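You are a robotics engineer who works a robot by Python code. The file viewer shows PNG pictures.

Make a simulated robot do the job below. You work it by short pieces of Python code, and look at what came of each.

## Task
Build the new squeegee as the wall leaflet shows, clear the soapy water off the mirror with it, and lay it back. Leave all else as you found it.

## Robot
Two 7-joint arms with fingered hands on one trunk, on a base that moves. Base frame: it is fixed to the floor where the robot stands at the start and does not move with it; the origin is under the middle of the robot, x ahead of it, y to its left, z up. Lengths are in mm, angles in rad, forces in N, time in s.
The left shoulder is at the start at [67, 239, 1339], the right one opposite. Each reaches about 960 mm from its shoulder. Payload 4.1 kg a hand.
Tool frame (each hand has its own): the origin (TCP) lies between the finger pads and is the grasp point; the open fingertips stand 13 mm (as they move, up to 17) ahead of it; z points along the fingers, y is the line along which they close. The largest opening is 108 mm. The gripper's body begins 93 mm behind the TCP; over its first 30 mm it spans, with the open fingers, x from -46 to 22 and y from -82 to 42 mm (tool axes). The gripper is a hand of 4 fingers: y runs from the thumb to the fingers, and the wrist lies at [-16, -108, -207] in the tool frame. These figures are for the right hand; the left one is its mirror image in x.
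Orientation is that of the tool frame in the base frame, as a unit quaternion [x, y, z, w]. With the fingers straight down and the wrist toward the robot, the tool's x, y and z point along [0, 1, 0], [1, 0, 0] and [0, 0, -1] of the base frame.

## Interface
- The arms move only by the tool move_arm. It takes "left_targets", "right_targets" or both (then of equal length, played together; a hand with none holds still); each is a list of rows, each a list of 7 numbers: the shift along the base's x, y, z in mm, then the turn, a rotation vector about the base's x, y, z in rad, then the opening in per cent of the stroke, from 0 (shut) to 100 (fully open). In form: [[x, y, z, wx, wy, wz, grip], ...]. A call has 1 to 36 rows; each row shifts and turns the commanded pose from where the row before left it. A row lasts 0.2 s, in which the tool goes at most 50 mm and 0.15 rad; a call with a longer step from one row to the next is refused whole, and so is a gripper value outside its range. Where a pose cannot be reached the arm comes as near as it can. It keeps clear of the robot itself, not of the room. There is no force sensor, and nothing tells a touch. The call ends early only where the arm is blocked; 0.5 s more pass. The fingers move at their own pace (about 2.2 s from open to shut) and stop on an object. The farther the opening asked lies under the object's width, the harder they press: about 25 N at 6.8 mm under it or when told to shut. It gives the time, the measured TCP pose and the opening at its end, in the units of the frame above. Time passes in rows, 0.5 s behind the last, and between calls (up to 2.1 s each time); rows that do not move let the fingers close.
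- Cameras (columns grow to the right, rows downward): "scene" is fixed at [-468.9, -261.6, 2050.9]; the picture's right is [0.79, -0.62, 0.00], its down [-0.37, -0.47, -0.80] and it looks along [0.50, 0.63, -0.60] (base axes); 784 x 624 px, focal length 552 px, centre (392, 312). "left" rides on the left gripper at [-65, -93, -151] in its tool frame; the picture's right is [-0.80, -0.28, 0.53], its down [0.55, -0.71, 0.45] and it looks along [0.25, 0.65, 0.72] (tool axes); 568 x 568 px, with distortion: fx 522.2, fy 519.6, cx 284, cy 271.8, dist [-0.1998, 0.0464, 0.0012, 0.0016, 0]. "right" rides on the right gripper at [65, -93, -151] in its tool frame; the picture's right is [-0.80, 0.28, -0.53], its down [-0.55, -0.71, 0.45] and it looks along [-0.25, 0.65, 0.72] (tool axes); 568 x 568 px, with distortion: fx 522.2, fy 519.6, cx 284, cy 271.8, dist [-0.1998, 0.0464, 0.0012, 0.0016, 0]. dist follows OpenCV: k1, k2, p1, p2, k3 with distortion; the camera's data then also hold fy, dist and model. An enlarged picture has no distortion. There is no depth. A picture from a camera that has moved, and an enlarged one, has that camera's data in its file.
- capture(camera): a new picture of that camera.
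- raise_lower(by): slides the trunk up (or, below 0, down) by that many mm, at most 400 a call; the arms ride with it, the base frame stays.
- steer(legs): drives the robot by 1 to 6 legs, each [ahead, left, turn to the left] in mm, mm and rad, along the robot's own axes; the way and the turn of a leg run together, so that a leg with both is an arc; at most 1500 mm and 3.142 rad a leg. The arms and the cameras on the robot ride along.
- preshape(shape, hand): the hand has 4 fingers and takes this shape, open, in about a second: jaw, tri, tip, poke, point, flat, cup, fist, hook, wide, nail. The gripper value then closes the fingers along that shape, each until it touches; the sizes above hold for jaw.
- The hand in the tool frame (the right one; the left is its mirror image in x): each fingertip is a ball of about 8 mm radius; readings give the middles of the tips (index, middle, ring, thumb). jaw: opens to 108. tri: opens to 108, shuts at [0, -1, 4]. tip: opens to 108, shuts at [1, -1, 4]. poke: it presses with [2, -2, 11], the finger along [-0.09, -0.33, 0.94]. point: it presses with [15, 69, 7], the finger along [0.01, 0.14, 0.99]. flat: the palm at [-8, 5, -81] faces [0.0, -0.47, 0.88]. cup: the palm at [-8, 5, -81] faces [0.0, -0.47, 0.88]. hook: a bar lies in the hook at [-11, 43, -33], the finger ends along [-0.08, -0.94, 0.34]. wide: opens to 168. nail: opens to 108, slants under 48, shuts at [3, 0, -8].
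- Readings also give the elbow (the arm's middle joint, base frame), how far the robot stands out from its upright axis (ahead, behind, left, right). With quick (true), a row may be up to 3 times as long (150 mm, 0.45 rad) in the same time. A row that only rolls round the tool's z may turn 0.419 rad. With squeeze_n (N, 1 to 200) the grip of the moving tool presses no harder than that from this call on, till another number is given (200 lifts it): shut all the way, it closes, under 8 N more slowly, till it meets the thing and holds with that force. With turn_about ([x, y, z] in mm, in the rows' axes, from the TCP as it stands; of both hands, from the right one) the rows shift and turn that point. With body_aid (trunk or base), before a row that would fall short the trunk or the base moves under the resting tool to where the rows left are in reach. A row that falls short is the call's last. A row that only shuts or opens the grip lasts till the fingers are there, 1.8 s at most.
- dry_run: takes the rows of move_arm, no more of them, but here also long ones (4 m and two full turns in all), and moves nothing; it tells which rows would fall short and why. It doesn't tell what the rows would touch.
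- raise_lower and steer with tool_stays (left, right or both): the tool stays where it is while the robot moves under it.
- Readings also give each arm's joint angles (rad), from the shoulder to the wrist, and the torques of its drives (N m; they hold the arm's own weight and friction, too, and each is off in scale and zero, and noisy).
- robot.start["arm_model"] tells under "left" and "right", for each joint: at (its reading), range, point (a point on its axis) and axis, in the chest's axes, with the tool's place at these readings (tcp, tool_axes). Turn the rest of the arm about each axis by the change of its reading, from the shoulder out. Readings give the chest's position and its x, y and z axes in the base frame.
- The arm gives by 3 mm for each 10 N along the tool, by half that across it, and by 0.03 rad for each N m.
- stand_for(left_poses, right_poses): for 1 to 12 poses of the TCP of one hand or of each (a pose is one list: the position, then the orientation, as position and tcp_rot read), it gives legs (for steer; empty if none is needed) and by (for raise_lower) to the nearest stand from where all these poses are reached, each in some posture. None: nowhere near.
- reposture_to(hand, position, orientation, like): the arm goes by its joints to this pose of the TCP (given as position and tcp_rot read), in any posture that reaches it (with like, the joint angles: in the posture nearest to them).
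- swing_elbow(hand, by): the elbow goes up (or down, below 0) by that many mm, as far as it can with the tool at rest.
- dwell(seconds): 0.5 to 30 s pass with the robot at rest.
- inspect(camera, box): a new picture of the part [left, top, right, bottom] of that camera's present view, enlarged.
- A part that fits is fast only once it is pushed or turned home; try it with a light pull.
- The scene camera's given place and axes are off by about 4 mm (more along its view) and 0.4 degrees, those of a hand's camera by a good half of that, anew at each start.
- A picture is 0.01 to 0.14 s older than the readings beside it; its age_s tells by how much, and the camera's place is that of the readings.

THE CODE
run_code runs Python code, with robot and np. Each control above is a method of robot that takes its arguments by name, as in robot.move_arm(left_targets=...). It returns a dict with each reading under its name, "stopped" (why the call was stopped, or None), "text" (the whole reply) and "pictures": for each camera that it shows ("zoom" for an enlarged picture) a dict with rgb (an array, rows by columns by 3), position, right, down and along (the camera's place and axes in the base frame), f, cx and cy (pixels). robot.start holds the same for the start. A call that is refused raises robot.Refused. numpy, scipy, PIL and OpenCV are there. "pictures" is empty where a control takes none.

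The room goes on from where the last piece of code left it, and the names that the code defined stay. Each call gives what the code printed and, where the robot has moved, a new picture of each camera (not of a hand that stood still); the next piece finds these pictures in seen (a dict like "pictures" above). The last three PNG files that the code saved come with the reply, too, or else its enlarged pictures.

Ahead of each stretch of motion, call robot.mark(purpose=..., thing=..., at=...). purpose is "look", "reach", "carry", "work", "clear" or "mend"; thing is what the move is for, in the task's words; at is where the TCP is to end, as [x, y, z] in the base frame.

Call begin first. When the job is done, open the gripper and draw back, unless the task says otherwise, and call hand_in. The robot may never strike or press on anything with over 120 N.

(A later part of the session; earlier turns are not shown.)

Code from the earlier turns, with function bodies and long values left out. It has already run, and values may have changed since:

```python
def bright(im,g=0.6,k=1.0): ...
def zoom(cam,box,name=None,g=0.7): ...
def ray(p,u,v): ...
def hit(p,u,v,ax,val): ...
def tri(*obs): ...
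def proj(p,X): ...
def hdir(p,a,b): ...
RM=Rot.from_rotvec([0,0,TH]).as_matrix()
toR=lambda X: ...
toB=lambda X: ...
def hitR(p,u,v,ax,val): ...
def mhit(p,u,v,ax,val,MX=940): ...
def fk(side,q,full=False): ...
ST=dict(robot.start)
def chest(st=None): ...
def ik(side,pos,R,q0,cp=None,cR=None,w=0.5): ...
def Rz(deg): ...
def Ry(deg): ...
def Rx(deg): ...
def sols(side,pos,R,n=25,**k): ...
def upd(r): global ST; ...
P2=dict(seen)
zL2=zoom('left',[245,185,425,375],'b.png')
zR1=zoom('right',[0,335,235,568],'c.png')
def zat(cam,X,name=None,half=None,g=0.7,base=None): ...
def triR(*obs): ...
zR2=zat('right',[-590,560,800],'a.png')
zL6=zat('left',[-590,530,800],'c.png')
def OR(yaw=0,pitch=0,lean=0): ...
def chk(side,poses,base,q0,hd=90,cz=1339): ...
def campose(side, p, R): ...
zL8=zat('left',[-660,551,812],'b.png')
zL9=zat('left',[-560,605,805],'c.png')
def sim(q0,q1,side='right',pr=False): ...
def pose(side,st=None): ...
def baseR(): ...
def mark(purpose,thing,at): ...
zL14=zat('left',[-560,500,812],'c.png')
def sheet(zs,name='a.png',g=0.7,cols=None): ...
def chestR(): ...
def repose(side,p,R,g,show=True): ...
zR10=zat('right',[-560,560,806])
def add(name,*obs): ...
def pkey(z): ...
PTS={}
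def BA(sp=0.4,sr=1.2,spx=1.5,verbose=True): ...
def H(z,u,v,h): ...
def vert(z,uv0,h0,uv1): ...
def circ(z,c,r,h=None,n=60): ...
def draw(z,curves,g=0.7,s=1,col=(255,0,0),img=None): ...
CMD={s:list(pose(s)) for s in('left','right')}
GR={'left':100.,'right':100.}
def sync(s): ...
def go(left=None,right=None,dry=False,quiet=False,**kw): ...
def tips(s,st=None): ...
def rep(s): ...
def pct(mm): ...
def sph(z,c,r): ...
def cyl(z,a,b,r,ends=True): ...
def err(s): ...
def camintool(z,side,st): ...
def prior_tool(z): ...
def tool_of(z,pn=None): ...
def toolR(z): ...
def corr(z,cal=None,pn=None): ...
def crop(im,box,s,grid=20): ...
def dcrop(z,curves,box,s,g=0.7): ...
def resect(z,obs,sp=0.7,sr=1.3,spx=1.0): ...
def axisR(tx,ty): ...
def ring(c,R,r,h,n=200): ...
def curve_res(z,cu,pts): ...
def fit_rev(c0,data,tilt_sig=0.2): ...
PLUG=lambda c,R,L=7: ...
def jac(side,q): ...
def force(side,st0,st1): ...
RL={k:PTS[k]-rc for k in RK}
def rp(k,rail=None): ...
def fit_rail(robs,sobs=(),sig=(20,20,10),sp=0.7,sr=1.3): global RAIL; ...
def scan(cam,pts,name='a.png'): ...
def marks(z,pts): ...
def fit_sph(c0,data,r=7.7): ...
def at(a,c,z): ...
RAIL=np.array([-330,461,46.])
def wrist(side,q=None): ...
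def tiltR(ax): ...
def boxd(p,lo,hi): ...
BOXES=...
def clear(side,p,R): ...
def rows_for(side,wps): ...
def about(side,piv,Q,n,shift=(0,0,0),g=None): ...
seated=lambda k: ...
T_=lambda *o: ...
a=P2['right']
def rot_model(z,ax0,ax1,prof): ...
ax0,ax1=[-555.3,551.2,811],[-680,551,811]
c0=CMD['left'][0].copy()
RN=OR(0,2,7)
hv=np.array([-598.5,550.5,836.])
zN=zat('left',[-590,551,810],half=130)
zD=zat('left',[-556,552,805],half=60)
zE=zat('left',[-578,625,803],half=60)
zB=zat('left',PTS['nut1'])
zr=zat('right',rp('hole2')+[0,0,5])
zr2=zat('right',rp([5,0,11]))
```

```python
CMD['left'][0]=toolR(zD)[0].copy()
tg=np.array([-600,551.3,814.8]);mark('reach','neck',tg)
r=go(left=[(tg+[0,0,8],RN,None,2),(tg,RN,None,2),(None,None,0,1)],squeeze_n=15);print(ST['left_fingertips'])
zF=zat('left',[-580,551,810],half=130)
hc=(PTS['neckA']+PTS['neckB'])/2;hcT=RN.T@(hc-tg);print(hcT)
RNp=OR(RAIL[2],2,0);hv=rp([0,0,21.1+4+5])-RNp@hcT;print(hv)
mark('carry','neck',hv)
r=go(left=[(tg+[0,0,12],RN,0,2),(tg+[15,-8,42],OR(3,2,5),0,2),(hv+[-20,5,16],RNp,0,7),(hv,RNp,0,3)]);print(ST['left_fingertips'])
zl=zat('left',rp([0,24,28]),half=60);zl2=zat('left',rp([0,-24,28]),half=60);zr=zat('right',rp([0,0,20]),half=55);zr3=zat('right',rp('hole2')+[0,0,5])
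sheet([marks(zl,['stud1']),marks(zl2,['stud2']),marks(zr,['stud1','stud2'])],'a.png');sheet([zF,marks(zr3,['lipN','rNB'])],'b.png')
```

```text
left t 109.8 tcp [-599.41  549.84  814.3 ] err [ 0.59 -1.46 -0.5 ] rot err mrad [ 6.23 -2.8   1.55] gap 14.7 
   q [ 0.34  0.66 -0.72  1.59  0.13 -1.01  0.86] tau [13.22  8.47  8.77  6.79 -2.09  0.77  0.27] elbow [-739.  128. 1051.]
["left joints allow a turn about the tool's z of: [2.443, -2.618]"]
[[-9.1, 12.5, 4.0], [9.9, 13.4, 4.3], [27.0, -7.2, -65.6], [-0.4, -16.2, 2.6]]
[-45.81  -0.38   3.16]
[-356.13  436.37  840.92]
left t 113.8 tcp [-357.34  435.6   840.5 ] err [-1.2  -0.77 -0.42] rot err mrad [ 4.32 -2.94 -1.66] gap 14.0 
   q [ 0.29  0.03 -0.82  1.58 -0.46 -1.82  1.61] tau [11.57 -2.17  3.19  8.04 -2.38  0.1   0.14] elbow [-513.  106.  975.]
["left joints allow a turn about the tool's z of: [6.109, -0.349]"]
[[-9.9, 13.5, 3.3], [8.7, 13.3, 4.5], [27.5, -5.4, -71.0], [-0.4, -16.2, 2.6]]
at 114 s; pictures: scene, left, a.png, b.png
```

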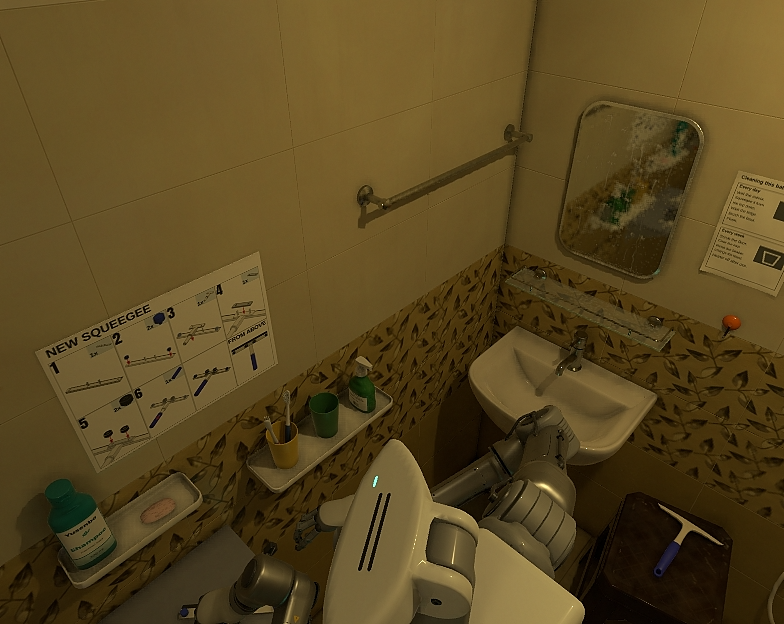

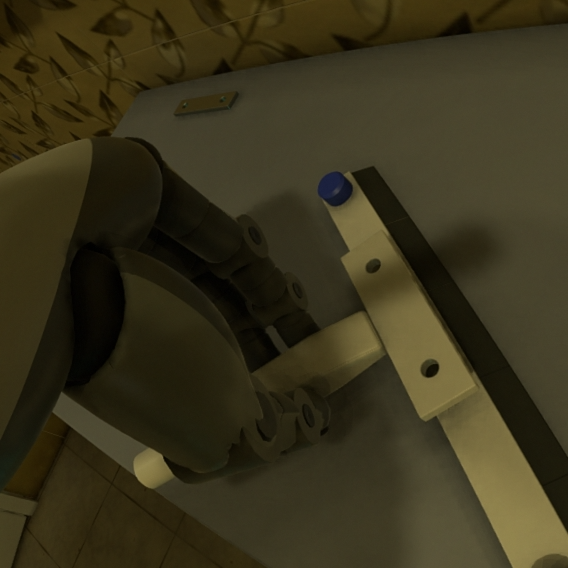

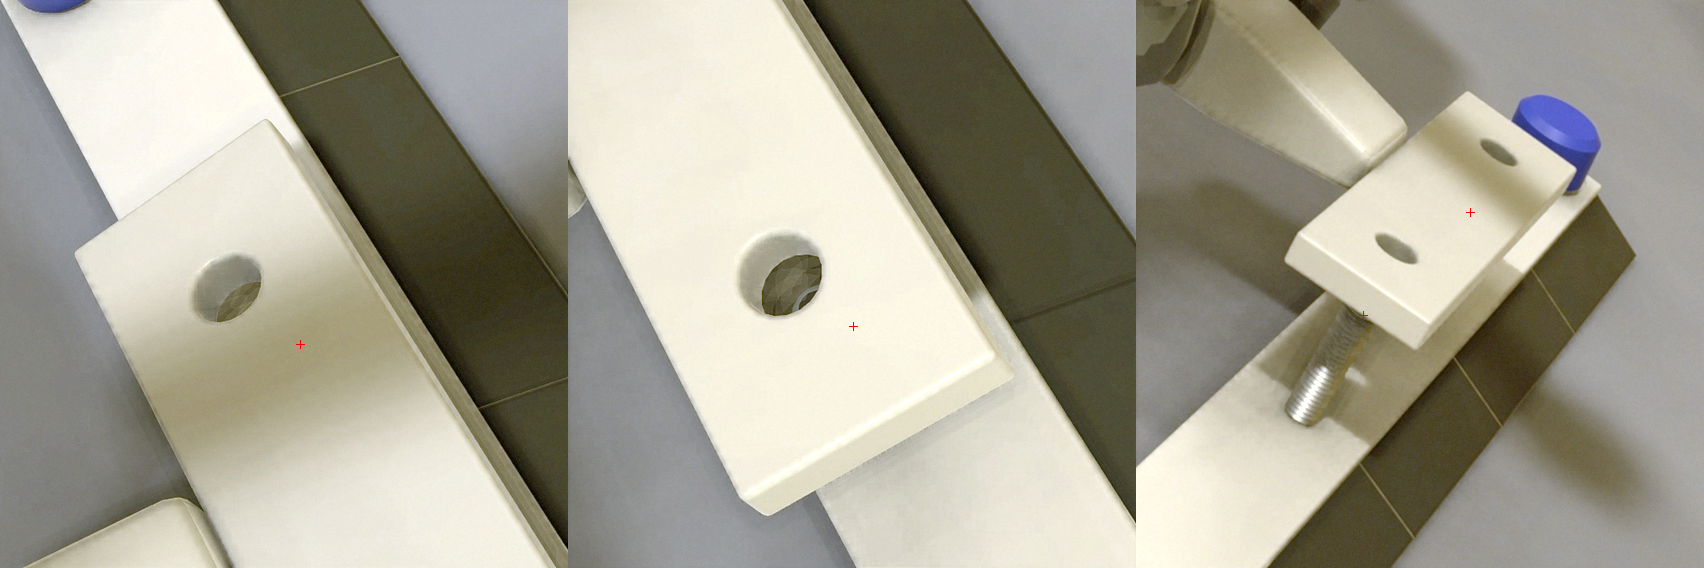

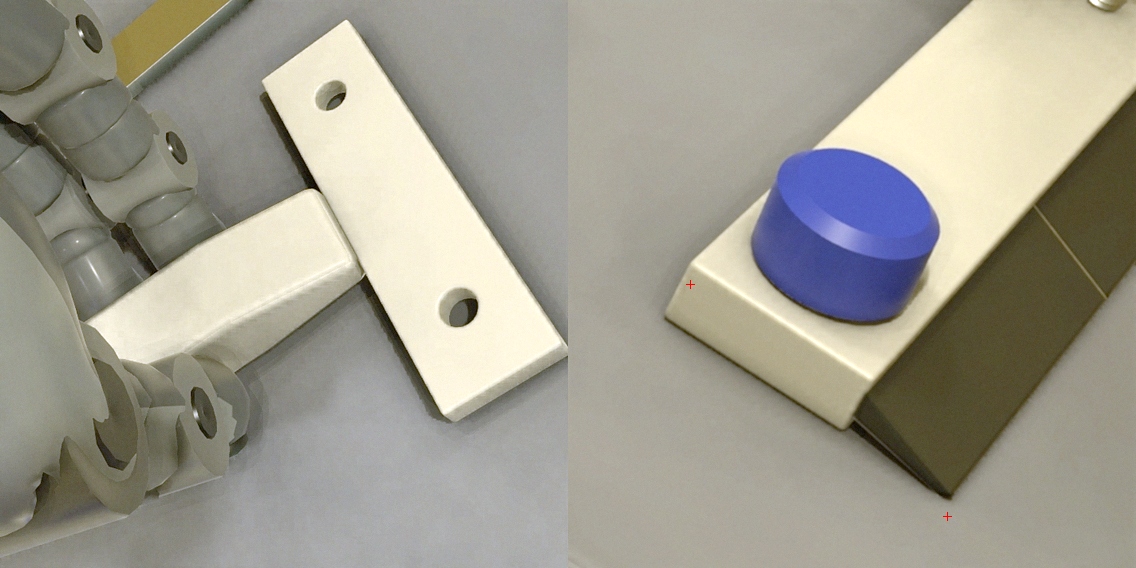

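```python
import inspect as _i
print(RAIL, {k:v for k,v in RL.items()})
R0=RAIL.copy()
fit_rail([(zl,'seamFo',399,57),(zr,'lipF',500,256),(zr,'seamFo',438,331),(zr,'seam2',367,426),(zr,'seam3',279,537),(zr3,'rNB',124,262),(zr3,'lipN',383,498),(zr3,'seam4',540,299)],sig=(0.5,0.5,0.3))
print(T_((zl,226,288),(zr,363,152)),rp('stud1'))
print(T_((zl2,213,274),(zr,260,248)),rp('stud2'))
for a in [((zl,75,253),(zr,331,92)),((zl,266,119),(zr,440,168)),((zl2,172,492),(zr,162,235)),((zl2,426,352),(zr,292,322))]: print(T_(*a))
sheet([marks(zl,['stud1','stud2','seamFo']),marks(zl2,['stud1','stud2']),marks(zr,['stud1','stud2','lipF','seamFo','seam2'])],'a.png')
```

```text
[-324.65  469.65   46.93] {'hole1': array([ 0.2 , 98.99,  0.09]), 'hole2': array([ -0.2 , -98.99,  -0.09]), 'stud1': array([-0.06, 23.84, 21.12]), 'stud2': array([ -0.18, -24.03,  21.11]), 'rFB': array([ -9.49, 109.68,  -0.05]), 'rFF': array([ 10.03, 109.66,  -0.1 ]), 'lipF': array([ 22.11, 109.9 ,  -6.96]), 'seamFo': array([21.95, 66.18, -6.94]), 'lipN': array([  22.11, -109.9 ,   -6.96]), 'rNF': array([  10.03, -109.66,   -0.1 ]), 'rNB': array([  -9.49, -109.68,   -0.05]), 'seam2': array([22.  , 22.  , -6.95]), 'seam3': array([ 22.  , -22.  ,  -6.95]), 'seam4': array([ 22.  , -66.  ,  -6.95])}
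left [ 2.22  0.08 -0.56 -0.13 -0.12 -0.23]
right [-0.06  0.46 -2.42  0.35 -0.18 -0.29]
RAIL [-325.12  469.45   47.06] res [ 0.2  0.1  0.9 -0.9  1.   1.4 -1.1 -0.1 -0.9  0.6  0.4  1.4  0.6 -1.  -1.9 -0.5]
(array([-342.64,  485.69,  837.07]), array([0.07, 0.07])) [-342.62  485.64  828.77]
(array([-307.3 ,  452.84,  837.64]), array([0.02, 0.02])) [-307.65  452.95  828.77]
(array([-358.84,  487.34,  836.3 ]), array([0.09, 0.09]))
(array([-345.21,  501.41,  837.3 ]), array([0.01, 0.01]))
(array([-305.25,  437.48,  836.73]), array([0.1, 0.1]))
(array([-291.58,  451.38,  837.84]), array([0.16, 0.16]))
at 114 s; pictures: a.png
```

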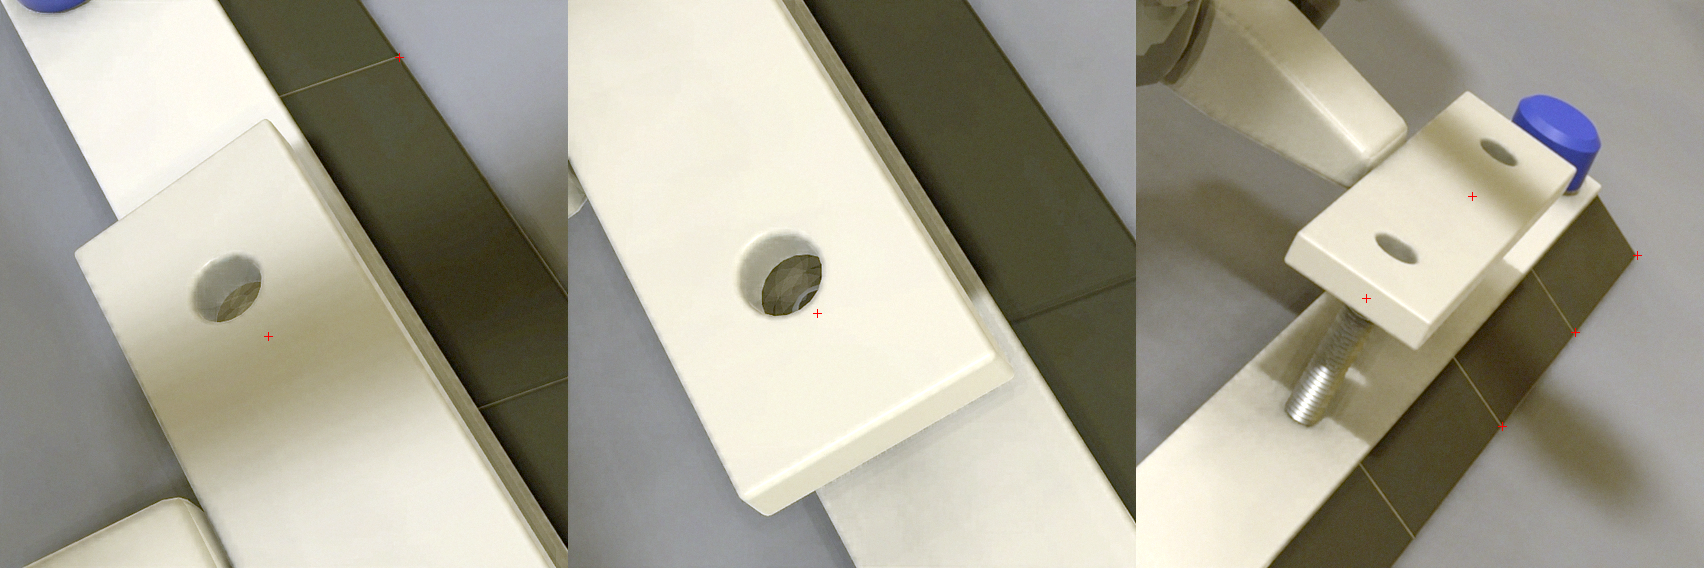

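```python
p=CMD['left'][0]+[-0.15,0.03,0]
mark('carry','neck',p+[0,0,-24])
st0=dict(ST)
r=go(left=[(p+[0,0,-2.5],RNp,0,1),(p+[0,0,-10],RNp,0,5)])
print(force('left',st0,ST))
zl=zat('left',rp('stud1'));zl2=zat('left',rp('stud2'));zr=zat('right',(rp('stud1')+rp('stud2'))/2)
sheet([marks(zl,['stud1','seamFo']),marks(zl2,['stud2']),marks(zr,['stud1','stud2','lipF','seamFo','seam2'])],'a.png')
```

```text
left t 115.5 tcp [-356.32  435.65  831.3 ] err [-0.04 -0.75  0.38] rot err mrad [ 4.32 -2.94 -1.66] gap 14.0 
   q [ 0.29  0.03 -0.82  1.56 -0.46 -1.79  1.63] tau [11.49 -1.61  3.23  8.59 -2.38  0.16  0.14] elbow [-512.  102.  977.]
["left joints allow a turn about the tool's z of: [5.585, -0.349]"]
[ 0.03 -0.26  0.01]
at 116 s; pictures: scene, left, a.png
```

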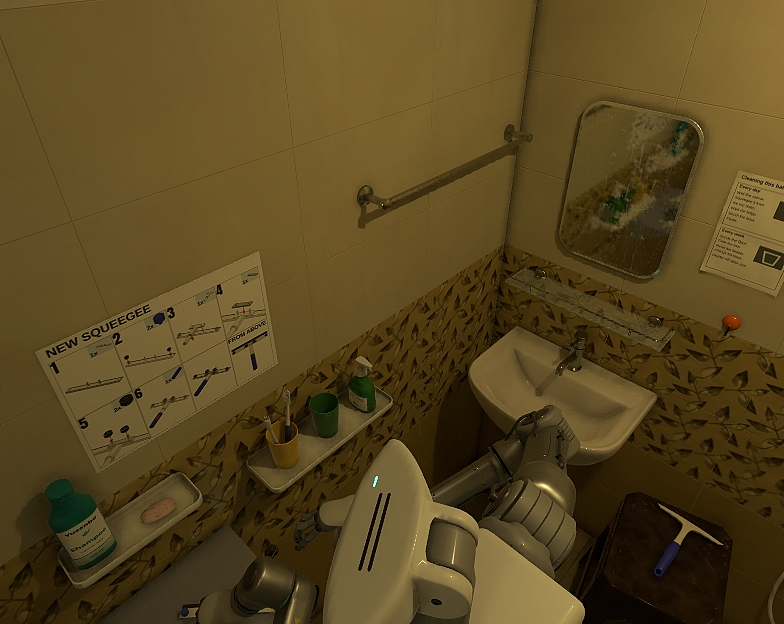

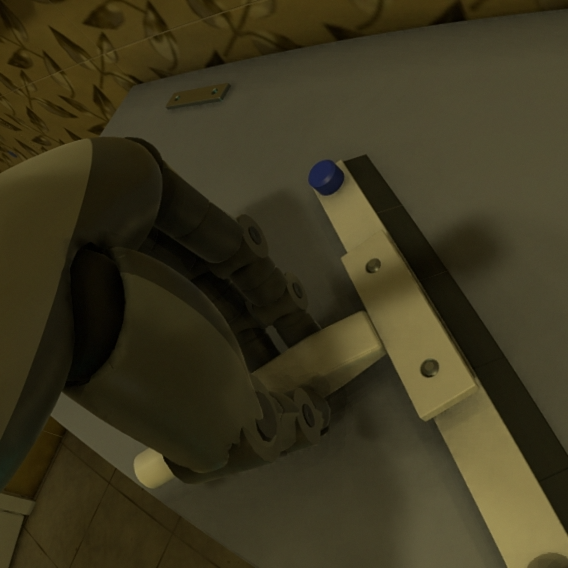

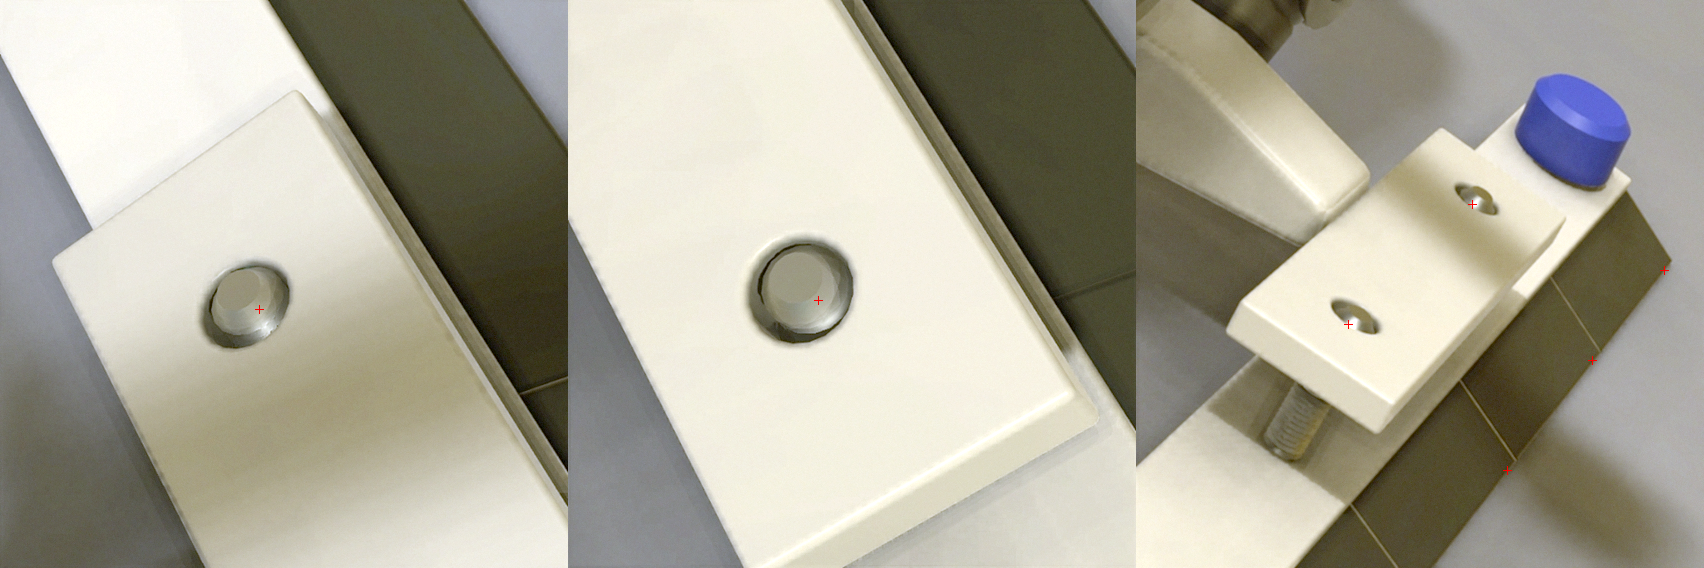

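```python
p=CMD['left'][0]
st0=dict(ST)
r=go(left=[(p+[0,0,-14],RNp,0,5)])
print(force('left',st0,ST))
zl=zat('left',rp('stud1')-[0,0,10]);zl2=zat('left',rp('stud2')-[0,0,10]);zr=zat('right',(rp('stud1')+rp('stud2'))/2-[0,0,10]);zr2=zat('right',rp([-70,0,0]))
sheet([zl2,zr,zr2],'a.png')
```

```text
left t 117.0 tcp [-357.61  435.84  817.9 ] err [-1.32 -0.56  0.98] rot err mrad [ 1.77 -1.71 -1.61] gap 14.0 
   q [ 0.28  0.03 -0.83  1.52 -0.46 -1.76  1.65] tau [10.9  -2.    2.54  7.94 -2.16  0.12  0.23] elbow [-513.  101.  981.]
["left joints allow a turn about the tool's z of: [5.585, -0.349]"]
[-0.44  0.11  1.07]
at 117 s; pictures: scene, left, a.png
```

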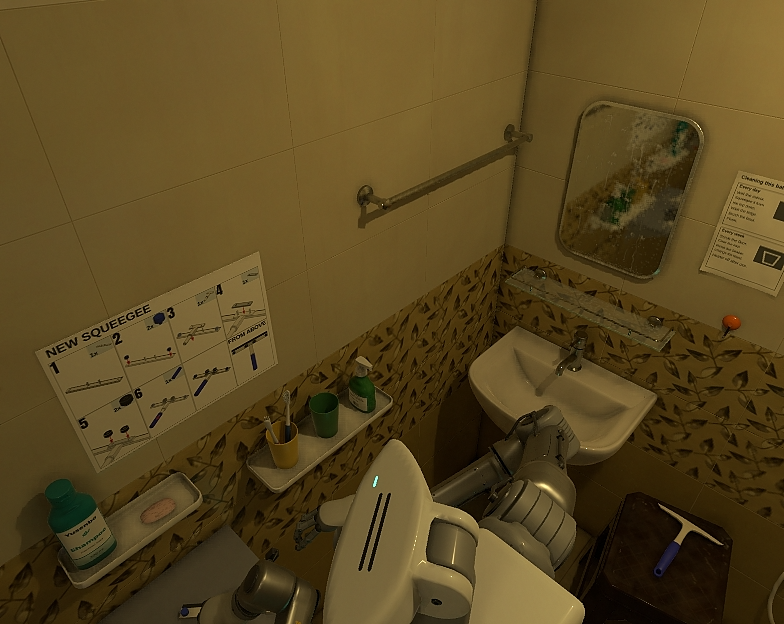

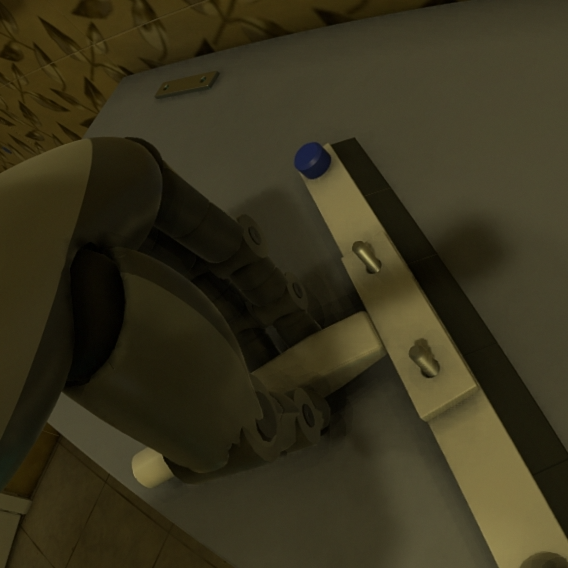

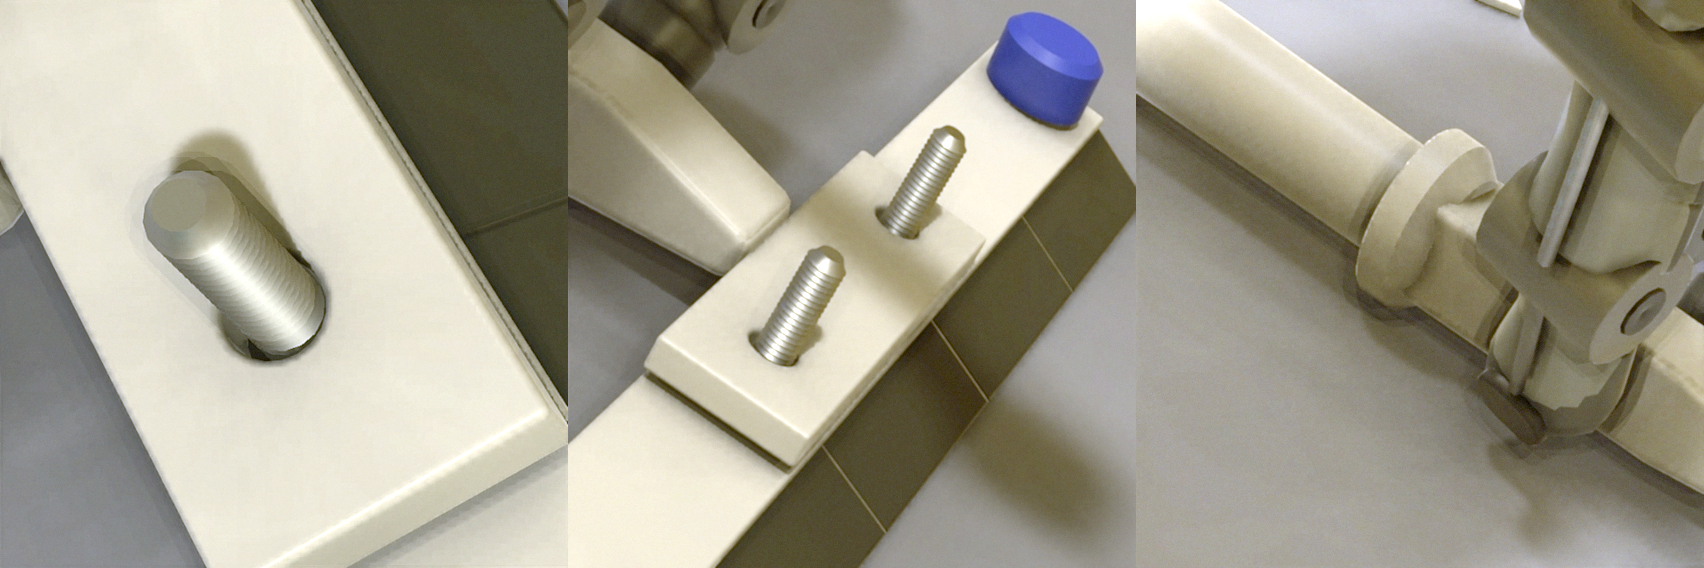

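```python
p=CMD['left'][0]
PLC=np.array([-576.1,624.75,804.1])
w=[(p,RNp,pct(36),1),(p+[0,0,45],RNp,pct(40),2),(np.array([-576,560,870.]),OR(0,5,0),pct(40),7)]
go(left=w,dry=True)
go(left=w+[(PLC+[0,0,5],OR(0,6,0),30,2),(PLC+[0,-20,60],OR(0,6,0),30,2),(rp([0,0,50]),OR(-43,5,0),30,7),(rp([0,0,15]),OR(-43,5,0),30,2)],dry=True)
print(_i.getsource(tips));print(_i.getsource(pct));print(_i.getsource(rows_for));print(BOXES)
```

```text
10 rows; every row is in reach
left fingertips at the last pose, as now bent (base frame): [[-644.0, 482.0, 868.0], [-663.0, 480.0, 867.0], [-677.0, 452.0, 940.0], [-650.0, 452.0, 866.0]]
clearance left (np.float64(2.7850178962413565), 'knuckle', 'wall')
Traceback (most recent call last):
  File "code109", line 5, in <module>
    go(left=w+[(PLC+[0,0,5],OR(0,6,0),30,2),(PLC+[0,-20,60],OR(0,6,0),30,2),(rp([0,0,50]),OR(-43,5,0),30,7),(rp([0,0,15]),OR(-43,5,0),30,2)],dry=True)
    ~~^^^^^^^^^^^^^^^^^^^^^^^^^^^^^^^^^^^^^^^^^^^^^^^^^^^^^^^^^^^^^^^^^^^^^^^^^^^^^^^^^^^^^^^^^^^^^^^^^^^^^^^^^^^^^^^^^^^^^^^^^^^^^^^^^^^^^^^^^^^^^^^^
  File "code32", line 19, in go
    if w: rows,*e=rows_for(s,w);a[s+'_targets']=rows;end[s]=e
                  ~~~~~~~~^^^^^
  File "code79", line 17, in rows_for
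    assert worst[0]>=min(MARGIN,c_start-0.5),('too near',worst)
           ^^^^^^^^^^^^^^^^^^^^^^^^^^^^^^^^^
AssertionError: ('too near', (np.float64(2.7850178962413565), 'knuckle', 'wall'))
at 117 s; pictures: scene
```

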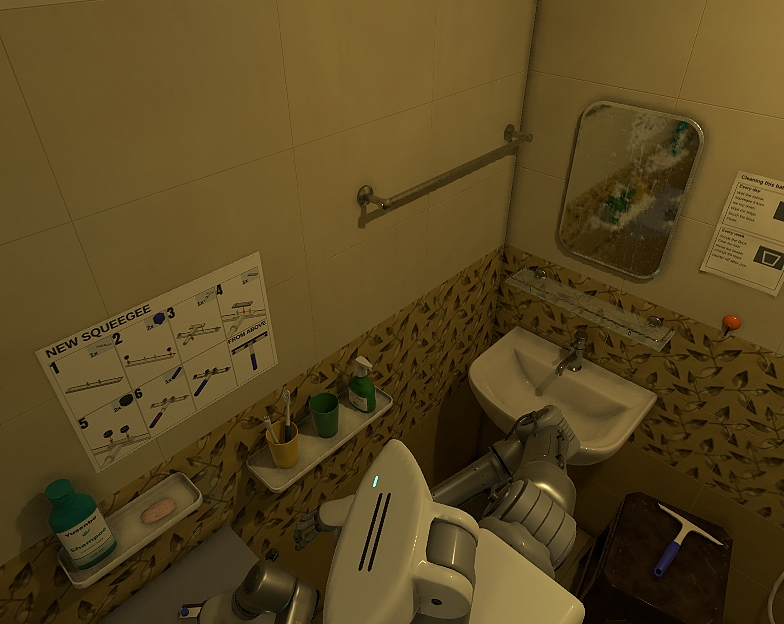

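```python
p=CMD['left'][0]
mark('clear','neck',p+[0,0,45])
r=go(left=[(p,RNp,pct(34),1),(p+[0,0,45],RNp,pct(36),2)],quiet=True)
mark('reach','plate',PLC)
r=go(left=[(np.array([-576,555,860.]),OR(0,5,0),pct(60),7)])
r=upd(robot.preshape(shape='nail',hand='left'));GR['left']=100
print(r['text'][:1500]);print(tips('left'))
```

```text
["left joints allow a turn about the tool's z of: [5.585, -0.349]"]
left t 121.0 tcp [-576.34  555.39  859.2 ] err [-0.34  0.39 -0.8 ] rot err mrad [-1.01 -0.48  1.95] gap 57.4 
   q [ 0.34  0.69 -0.68  1.71  0.2  -1.01  0.9 ] tau [12.97  8.33  8.51  7.17 -2.12  1.02  0.24] elbow [-750.  131. 1062.]
["left joints allow a turn about the tool's z of: [3.84, -2.967]"]
clock: 121.9
left_position: [-652.1, 464.2, 858.8]
left_tcp_rot: [-0.076, 0.996, 0.044, -0.002]
left_finger_gap: 100.4
left_shape: nail
left_fingertips: [[-0.3, 61.1, 2.9], [9.7, -5.0, -46.8], [27.1, -7.1, -60.6], [7.3, -61.5, 2.3]]
left_joint angles: [0.337, 0.691, -0.679, 1.709, 0.194, -1.005, 0.897]
left_joint torques: [12.73, 8.34, 8.38, 6.73, -1.92, 0.95, 0.22]
left_elbow: [-761.5, 18.2, 1061.8]
right_position: [-163.6, 381.5, 869.9]
right_tcp_rot: [-0.461, 0.878, 0.114, -0.061]
right_finger_gap: 107.9
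right_shape: jaw
right_fingertips: [[8.7, 61.0, 3.7], [-10.0, 61.1, 4.1], [-27.7, 61.6, -0.4], [-6.2, -60.4, 1.8]]
right_joint angles: [0.424, 1.089, -1.241, 1.998, 0.037, -0.321, 0.894]
right_joint torques: [12.62, 12.08, 7.35, 5.78, -1.05, 0.71, 0.07]
right_elbow: [243.8, 136.5, 1166.2]
trunk travel left (down, up): [-846.0, 94.0]
robot x, y, heading: [-277.6, -145.0, 1.702]
stands out: [723.0, 289.0, 544.0, 628.0]
chest position: [-278.1, -138.4, 1338.3]
chest axes: [[-0.1313, 0.9913, -0.0031], [-0.9913, -0.1313, 0.0002], [-0.0002, 0.0031, 1.0]]
[[-576.27  616.61  861.29]
 [-586.11  546.35  904.95]
 [-603.54  542.98  918.47]
 [-583.37  494.4   851.08]]
at 122 s; pictures: scene, left
```

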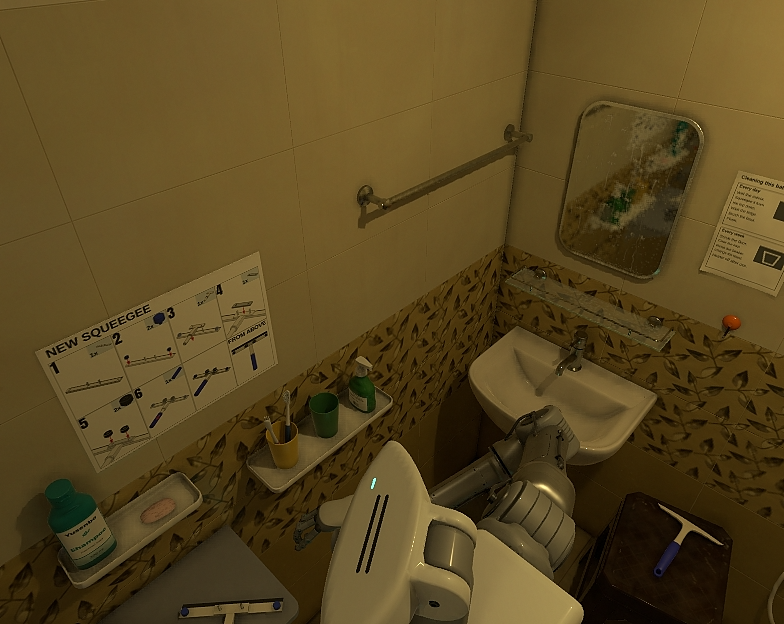

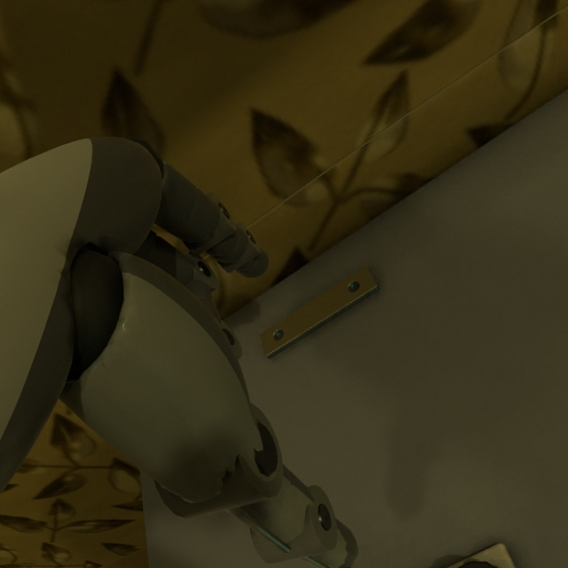

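```python
zp=zat('left',PLC,half=75)
zw=zat('left',[-560,662,800],half=150)
zr=zat('right',(rp('stud1')+rp('stud2'))/2-[0,0,10])
sheet([draw(zp,[[np.array([-552.1,624.7,804.1])],[np.array([-600.1,624.8,804.1])]]),draw(zw,[[np.array([x,662,799.8])] for x in range(-620,-480,10)]),marks(zr,['lipF','seamFo','seam2'])],'a.png',g=0.6)
```

```text
at 125 s; pictures: a.png
```

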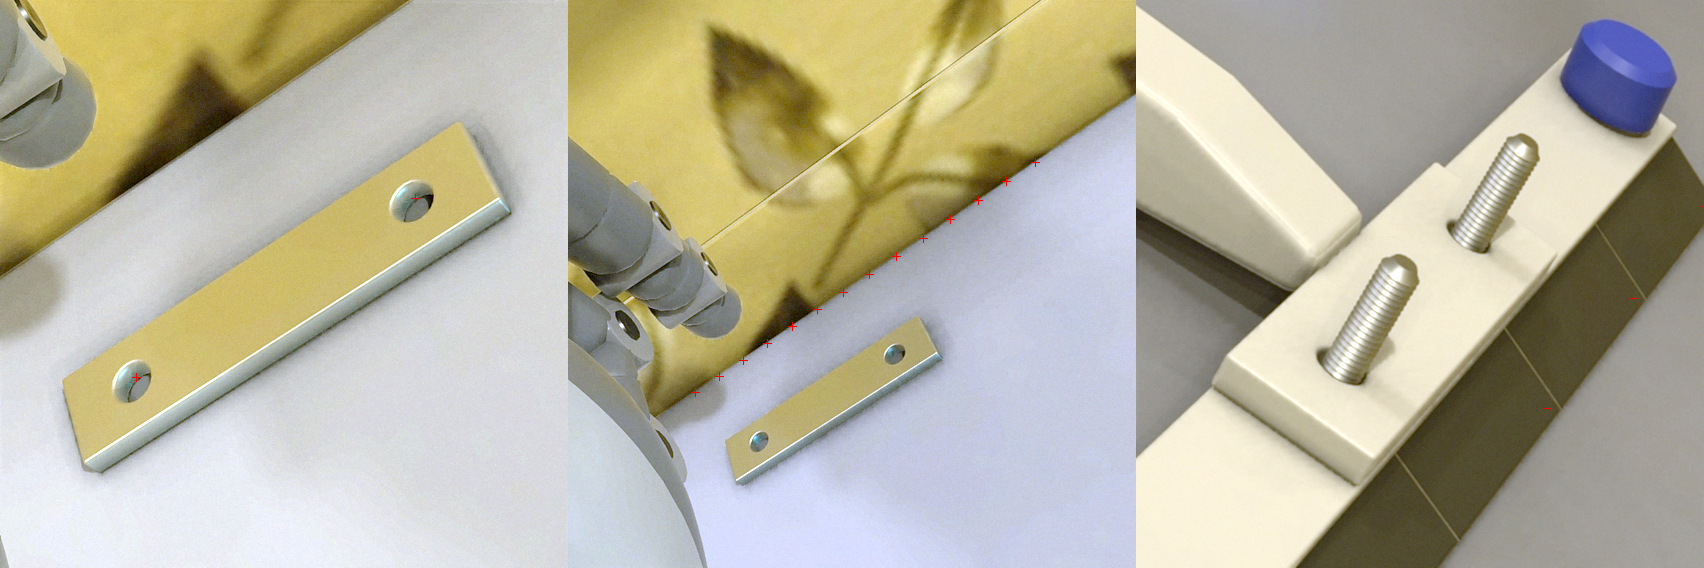

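```python
h1=H(zp,411,201,804.1);h2=H(zp,132,381,804.1);print(h1,h2,np.linalg.norm(h1-h2))
for uv in [(457,123),(499,197),(63,382),(84,462)]: print(H(zp,*uv,804.1))
print(H(zp,510,211,799.8),H(zp,101,473,799.8))
g=pct(27)
r=go(left=[(np.array([-578,580,850.]),OR(0,5,0),g,3),(np.array([-578.5,605,830.]),OR(0,6,0),g,5)])
print(ST['left_fingertips'],tips('left'))
zw2=zat('left',[-560,662,800],half=150)
zr=zat('right',[-576,620,860],half=90)
sheet([zw,zw2,zr],'a.png',g=0.6)
```

```text
[-552.83  624.62  804.1 ] [-600.9   624.67  804.1 ] 48.069341912078144
[-542.24  632.08  804.1 ]
[-541.85  616.77  804.1 ]
[-611.65  631.84  804.1 ]
[-611.69  616.75  804.1 ]
[-542.09  617.29  799.8 ] [-611.69  616.94  799.8 ]
clearance left (np.float64(22.53501789624113), 'knuckle', 'wall')
left t 128.7 tcp [-577.59  603.2   830.1 ] err [ 0.91 -1.8   0.1 ] rot err mrad [ 3.3  -4.11  1.75] gap 28.4 
   q [ 0.42  0.63 -0.71  1.48  0.2  -0.86  0.87] tau [15.54  7.69  8.    7.27 -1.68  0.81  0.14] elbow [-728.  157. 1060.]
["left joints allow a turn about the tool's z of: [0.698, -2.269]"]
[[-2.0, 19.5, -8.2], [9.1, -3.5, -51.1], [27.1, -6.8, -60.1], [-1.1, -24.3, -8.4]] [[-575.66  621.7   840.36]
 [-586.88  594.19  880.49]
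 [-604.91  589.91  889.  ]
 [-576.47  578.14  835.84]]
at 129 s; pictures: scene, left, a.png
```

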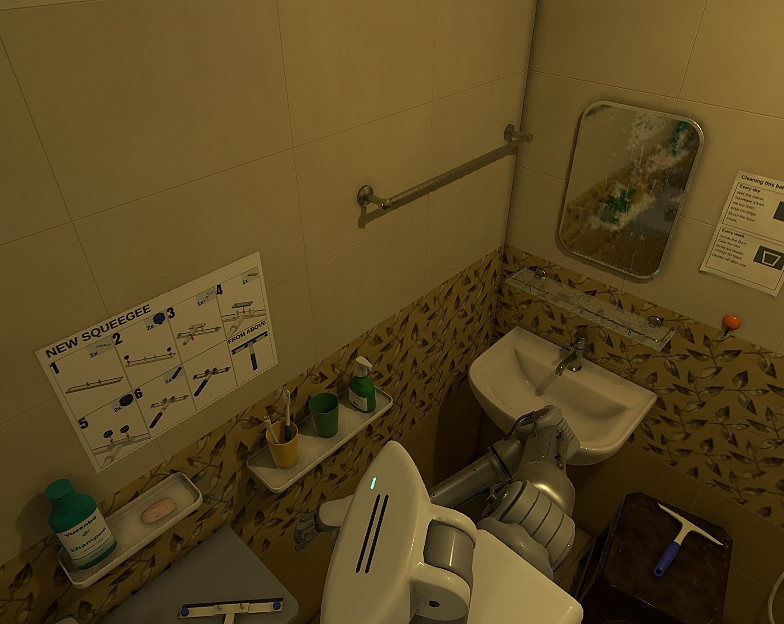

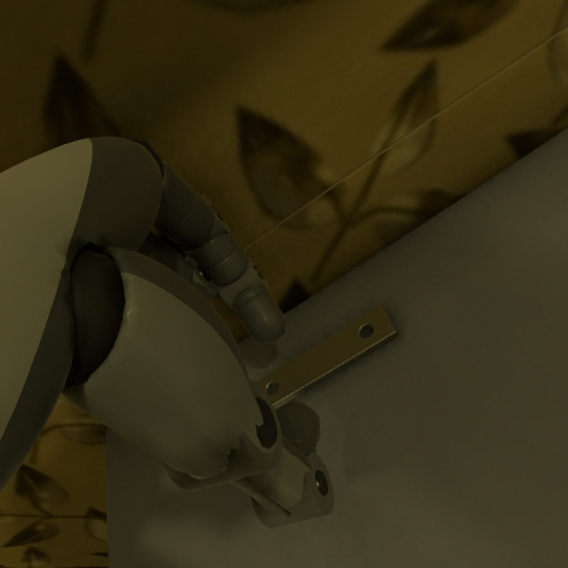

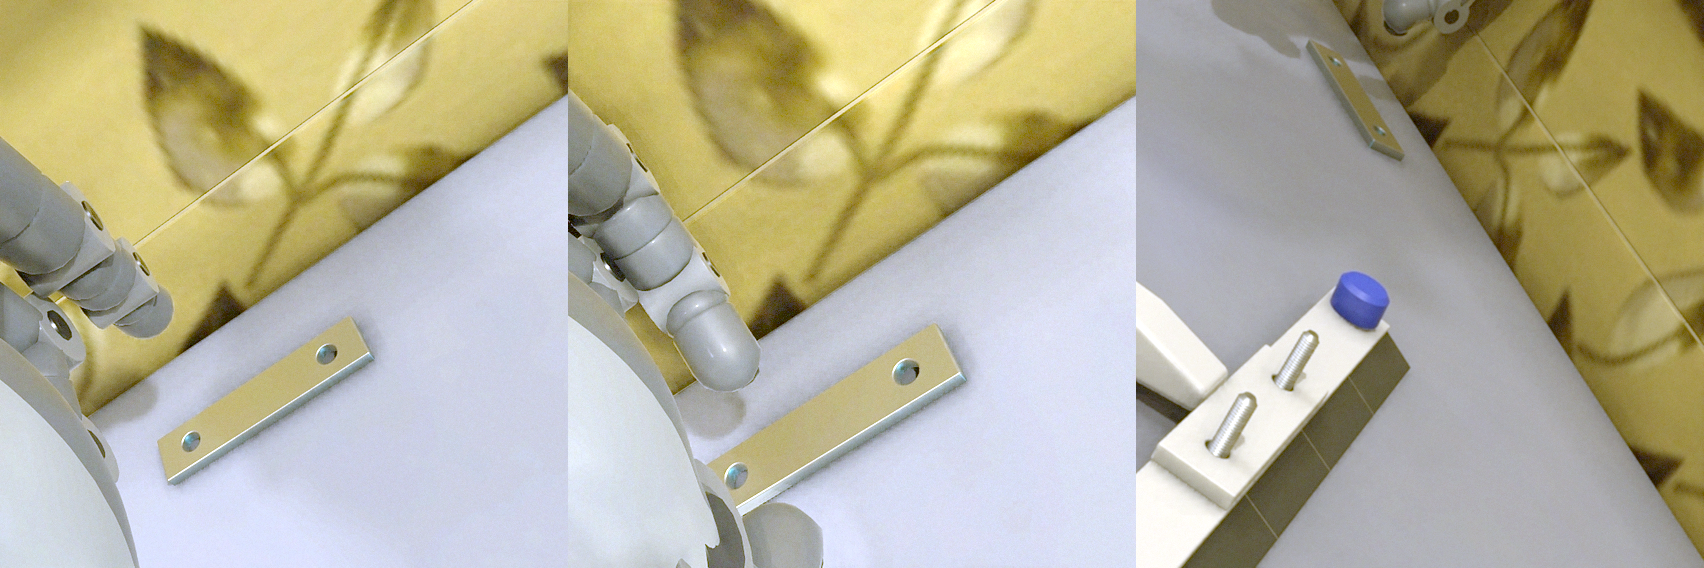

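```python
def ray(z,u,v):
    c=corr(z);d=np.array(c['along'])+np.array(c['right'])*(u-c['cx'])/c['f']+np.array(c['down'])*(v-c['cy'])/c['f']
    return toR(np.array(c['position'])),RM.T@(d/np.linalg.norm(d))
def line_e1(obs):
    A=[];b=[]
    for z,u,v in obs:
        o,d=ray(z,u,v);n=np.array([d[2],-d[1]]);n/=np.linalg.norm(n);A.append(n);b.append(n@o[1:]);print(o.round(),np.degrees(np.arctan2(d[2],d[1])).round(2))
    return np.linalg.lstsq(np.array(A),np.array(b),rcond=None)[0]
print(line_e1([(zw,135,245),(zw,472,1),(zw2,116,219),(zw2,425,2),(zr,372,82),(zr,567,345)]))
print(T_((zw,299,195),(zw2,305,170)),T_((zw2,305,170),(zr,366,148)))
print(line_e1([(zw,100,406),(zw,567,96),(zw2,200,337),(zw2,567,96),(zr,294,150),(zr,567,545)]))
zf=zoom('right',[120,0,290,170]);zf['cam']='right';zf['st']=dict(ST)
zl=zoom('left',[120,140,340,360]);zl['cam']='left';zl['st']=dict(ST)
T=tips('left')
sheet([draw(zf,[[T[0]],[T[3]]]),draw(zl,[[T[0]],[T[3]]])],'a.png',g=0.6)
```

```text
[-511.  449. 1003.] -36.32
[-511.  449. 1003.] -36.34
[-513.  495.  972.] -36.83
[-513.  495.  972.] -36.96
[-54. 267. 992.] -20.45
[-54. 267. 992.] -20.3
[665.53 844.13]
Traceback (most recent call last):
  File "code17", line 11, in triR
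    X,e=tri(*obs);return toR(X),e
        ~~~^^^^^^
  File "code4", line 17, in tri
    o,d=ray(p,u,v);M=np.eye(3)-np.outer(d,d);A+=M;b+=M@o;rs.append((o,M))
        ~~~^^^^^^^
  File "code113", line 2, in ray
    c=corr(z);d=np.array(c['along'])+np.array(c['right'])*(u-c['cx'])/c['f']+np.array(c['down'])*(v-c['cy'])/c['f']
  File "code40", line 20, in corr
    c=z['cam'];cal=CAL[c] if cal is None else cal
      ~^^^^^^^
KeyError: 'cam'
at 129 s; pictures: none, as the robot has not moved
```

```python
import linecache
src=''.join(linecache.getlines('code4'))
rayR=ray
exec(src[src.index('def ray'):src.index('def hit')])
def rayR(z,u,v):
    o,d=ray(corr(z),u,v);return toR(o),RM.T@d
def line_e1(obs):
    A=[];b=[]
    for z,u,v in obs:
        o,d=rayR(z,u,v);n=np.array([d[2],-d[1]]);n/=np.linalg.norm(n);A.append(n);b.append(n@o[1:])
    return np.linalg.lstsq(np.array(A),np.array(b),rcond=None)[0]
print(T_((zw,299,195),(zw2,305,170)),T_((zw2,305,170),(zr,366,148)))
print(line_e1([(zw,100,406),(zw,567,96),(zw2,200,337),(zw2,567,96),(zr,294,150),(zr,567,545)]))
zf=zoom('right',[120,0,290,170]);zf['cam']='right';zf['st']=dict(ST)
zl=zoom('left',[120,140,340,360]);zl['cam']='left';zl['st']=dict(ST)
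T=tips('left')
sheet([draw(zf,[[T[0]],[T[3]]]),draw(zl,[[T[0]],[T[3]]])],'a.png',g=0.6)
```

```text
(array([-535.73,  672.39,  817.92]), array([0.51, 0.51])) (array([-534.1 ,  665.1 ,  824.97]), array([0.64, 0.64]))
[657.76 803.99]
at 129 s; pictures: a.png
```

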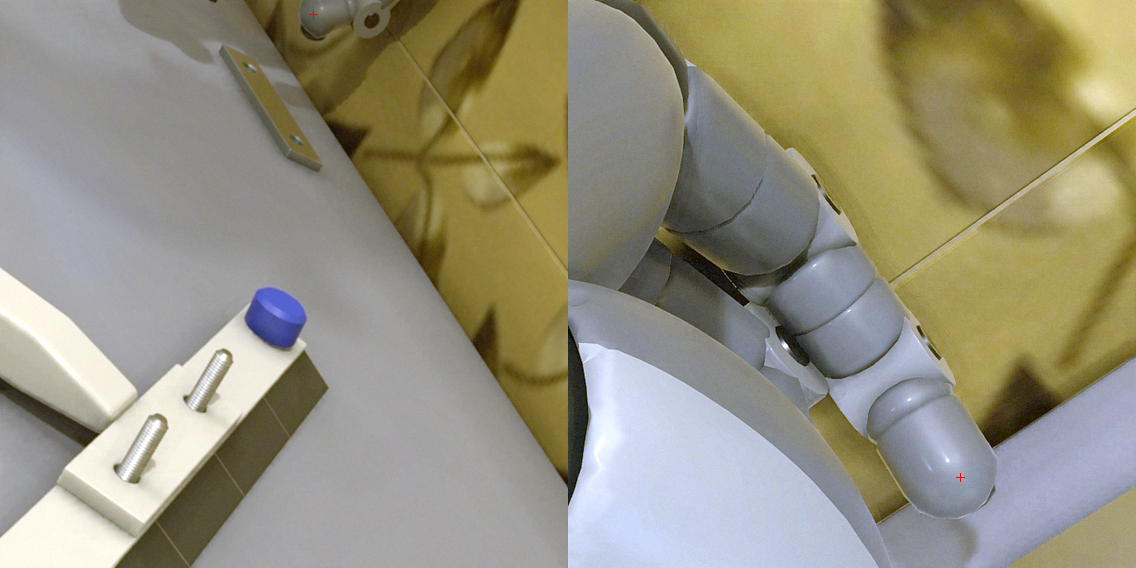

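```python
X,e=T_((zf,372,21),(zl,361,342));p,R=toolR(zl);print(X,e,R.T@(X-p))
xj=(R.T@(X-p))[0]
def hit_tool(z,u,v,ax,val):
    o,d=rayR(z,u,v);p,R=toolR(z);o=R.T@(o-p);d=R.T@d;return o+d*(val-o[ax])/d[ax]
for x in (xj,-12,-14,-16): print(x,hit_tool(zl,361,342,0,x),hit_tool(zl,260,195,0,x))
```

```text
[-570.23  640.85  849.51] [0.35 0.35] [ -8.84  39.16 -14.73]
-8.840620752394635 [ -8.84  38.65 -14.79] [ -8.84  58.87 -33.07]
-12 [-12.    31.36 -22.4 ] [-12.    50.47 -39.67]
-14 [-14.    26.75 -27.21] [-14.    45.15 -43.85]
-16 [-16.    22.14 -32.03] [-16.    39.83 -48.02]
at 129 s; pictures: none, as the robot has not moved
```

```python
mark('reach','plate',[-577.8,589,814])
g=pct(94)
Rd=OR(0,-2,0)
r=go(left=[(np.array([-577.8,589,828.]),OR(0,2,0),pct(50),3),(np.array([-577.8,588,824.]),Rd,g,5)])
T=tips('left');print(ST['left_fingertips'],T)
zl=zat('left',[-572,632,810],half=80);zf=zoom('right',[120,0,290,170]);zf['cam']='right';zf['st']=dict(ST)
sheet([draw(zl,[[T[0]],[np.array([-552.83,624.62,804.1])],[np.array([-600.9,624.67,804.1])]]),draw(zf,[[T[0]],[np.array([-552.83,624.62,804.1])],[np.array([-600.9,624.67,804.1])]])],'a.png',g=0.6)
```

```text
left t 131.3 tcp [-575.28  587.49  824.3 ] err [ 2.52 -0.51  0.3 ] rot err mrad [ 4.54 -3.73  1.88] gap 94.3 
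   q [ 0.46  0.65 -0.73  1.5   0.35 -0.98  0.82] tau [15.89  8.26  8.51  7.16 -1.82  0.87  0.1 ] elbow [-727.  171. 1072.]
["left joints allow a turn about the tool's z of: [1.745, -2.094]"]
[[-0.2, 53.7, 3.9], [10.6, -3.8, -51.2], [27.7, -8.4, -60.0], [6.1, -55.7, 2.5]] [[-575.16  641.04  818.77]
 [-586.07  585.22  875.55]
 [-603.2   580.86  884.42]
 [-581.28  531.72  823.47]]
at 131 s; pictures: scene, left, a.png
```

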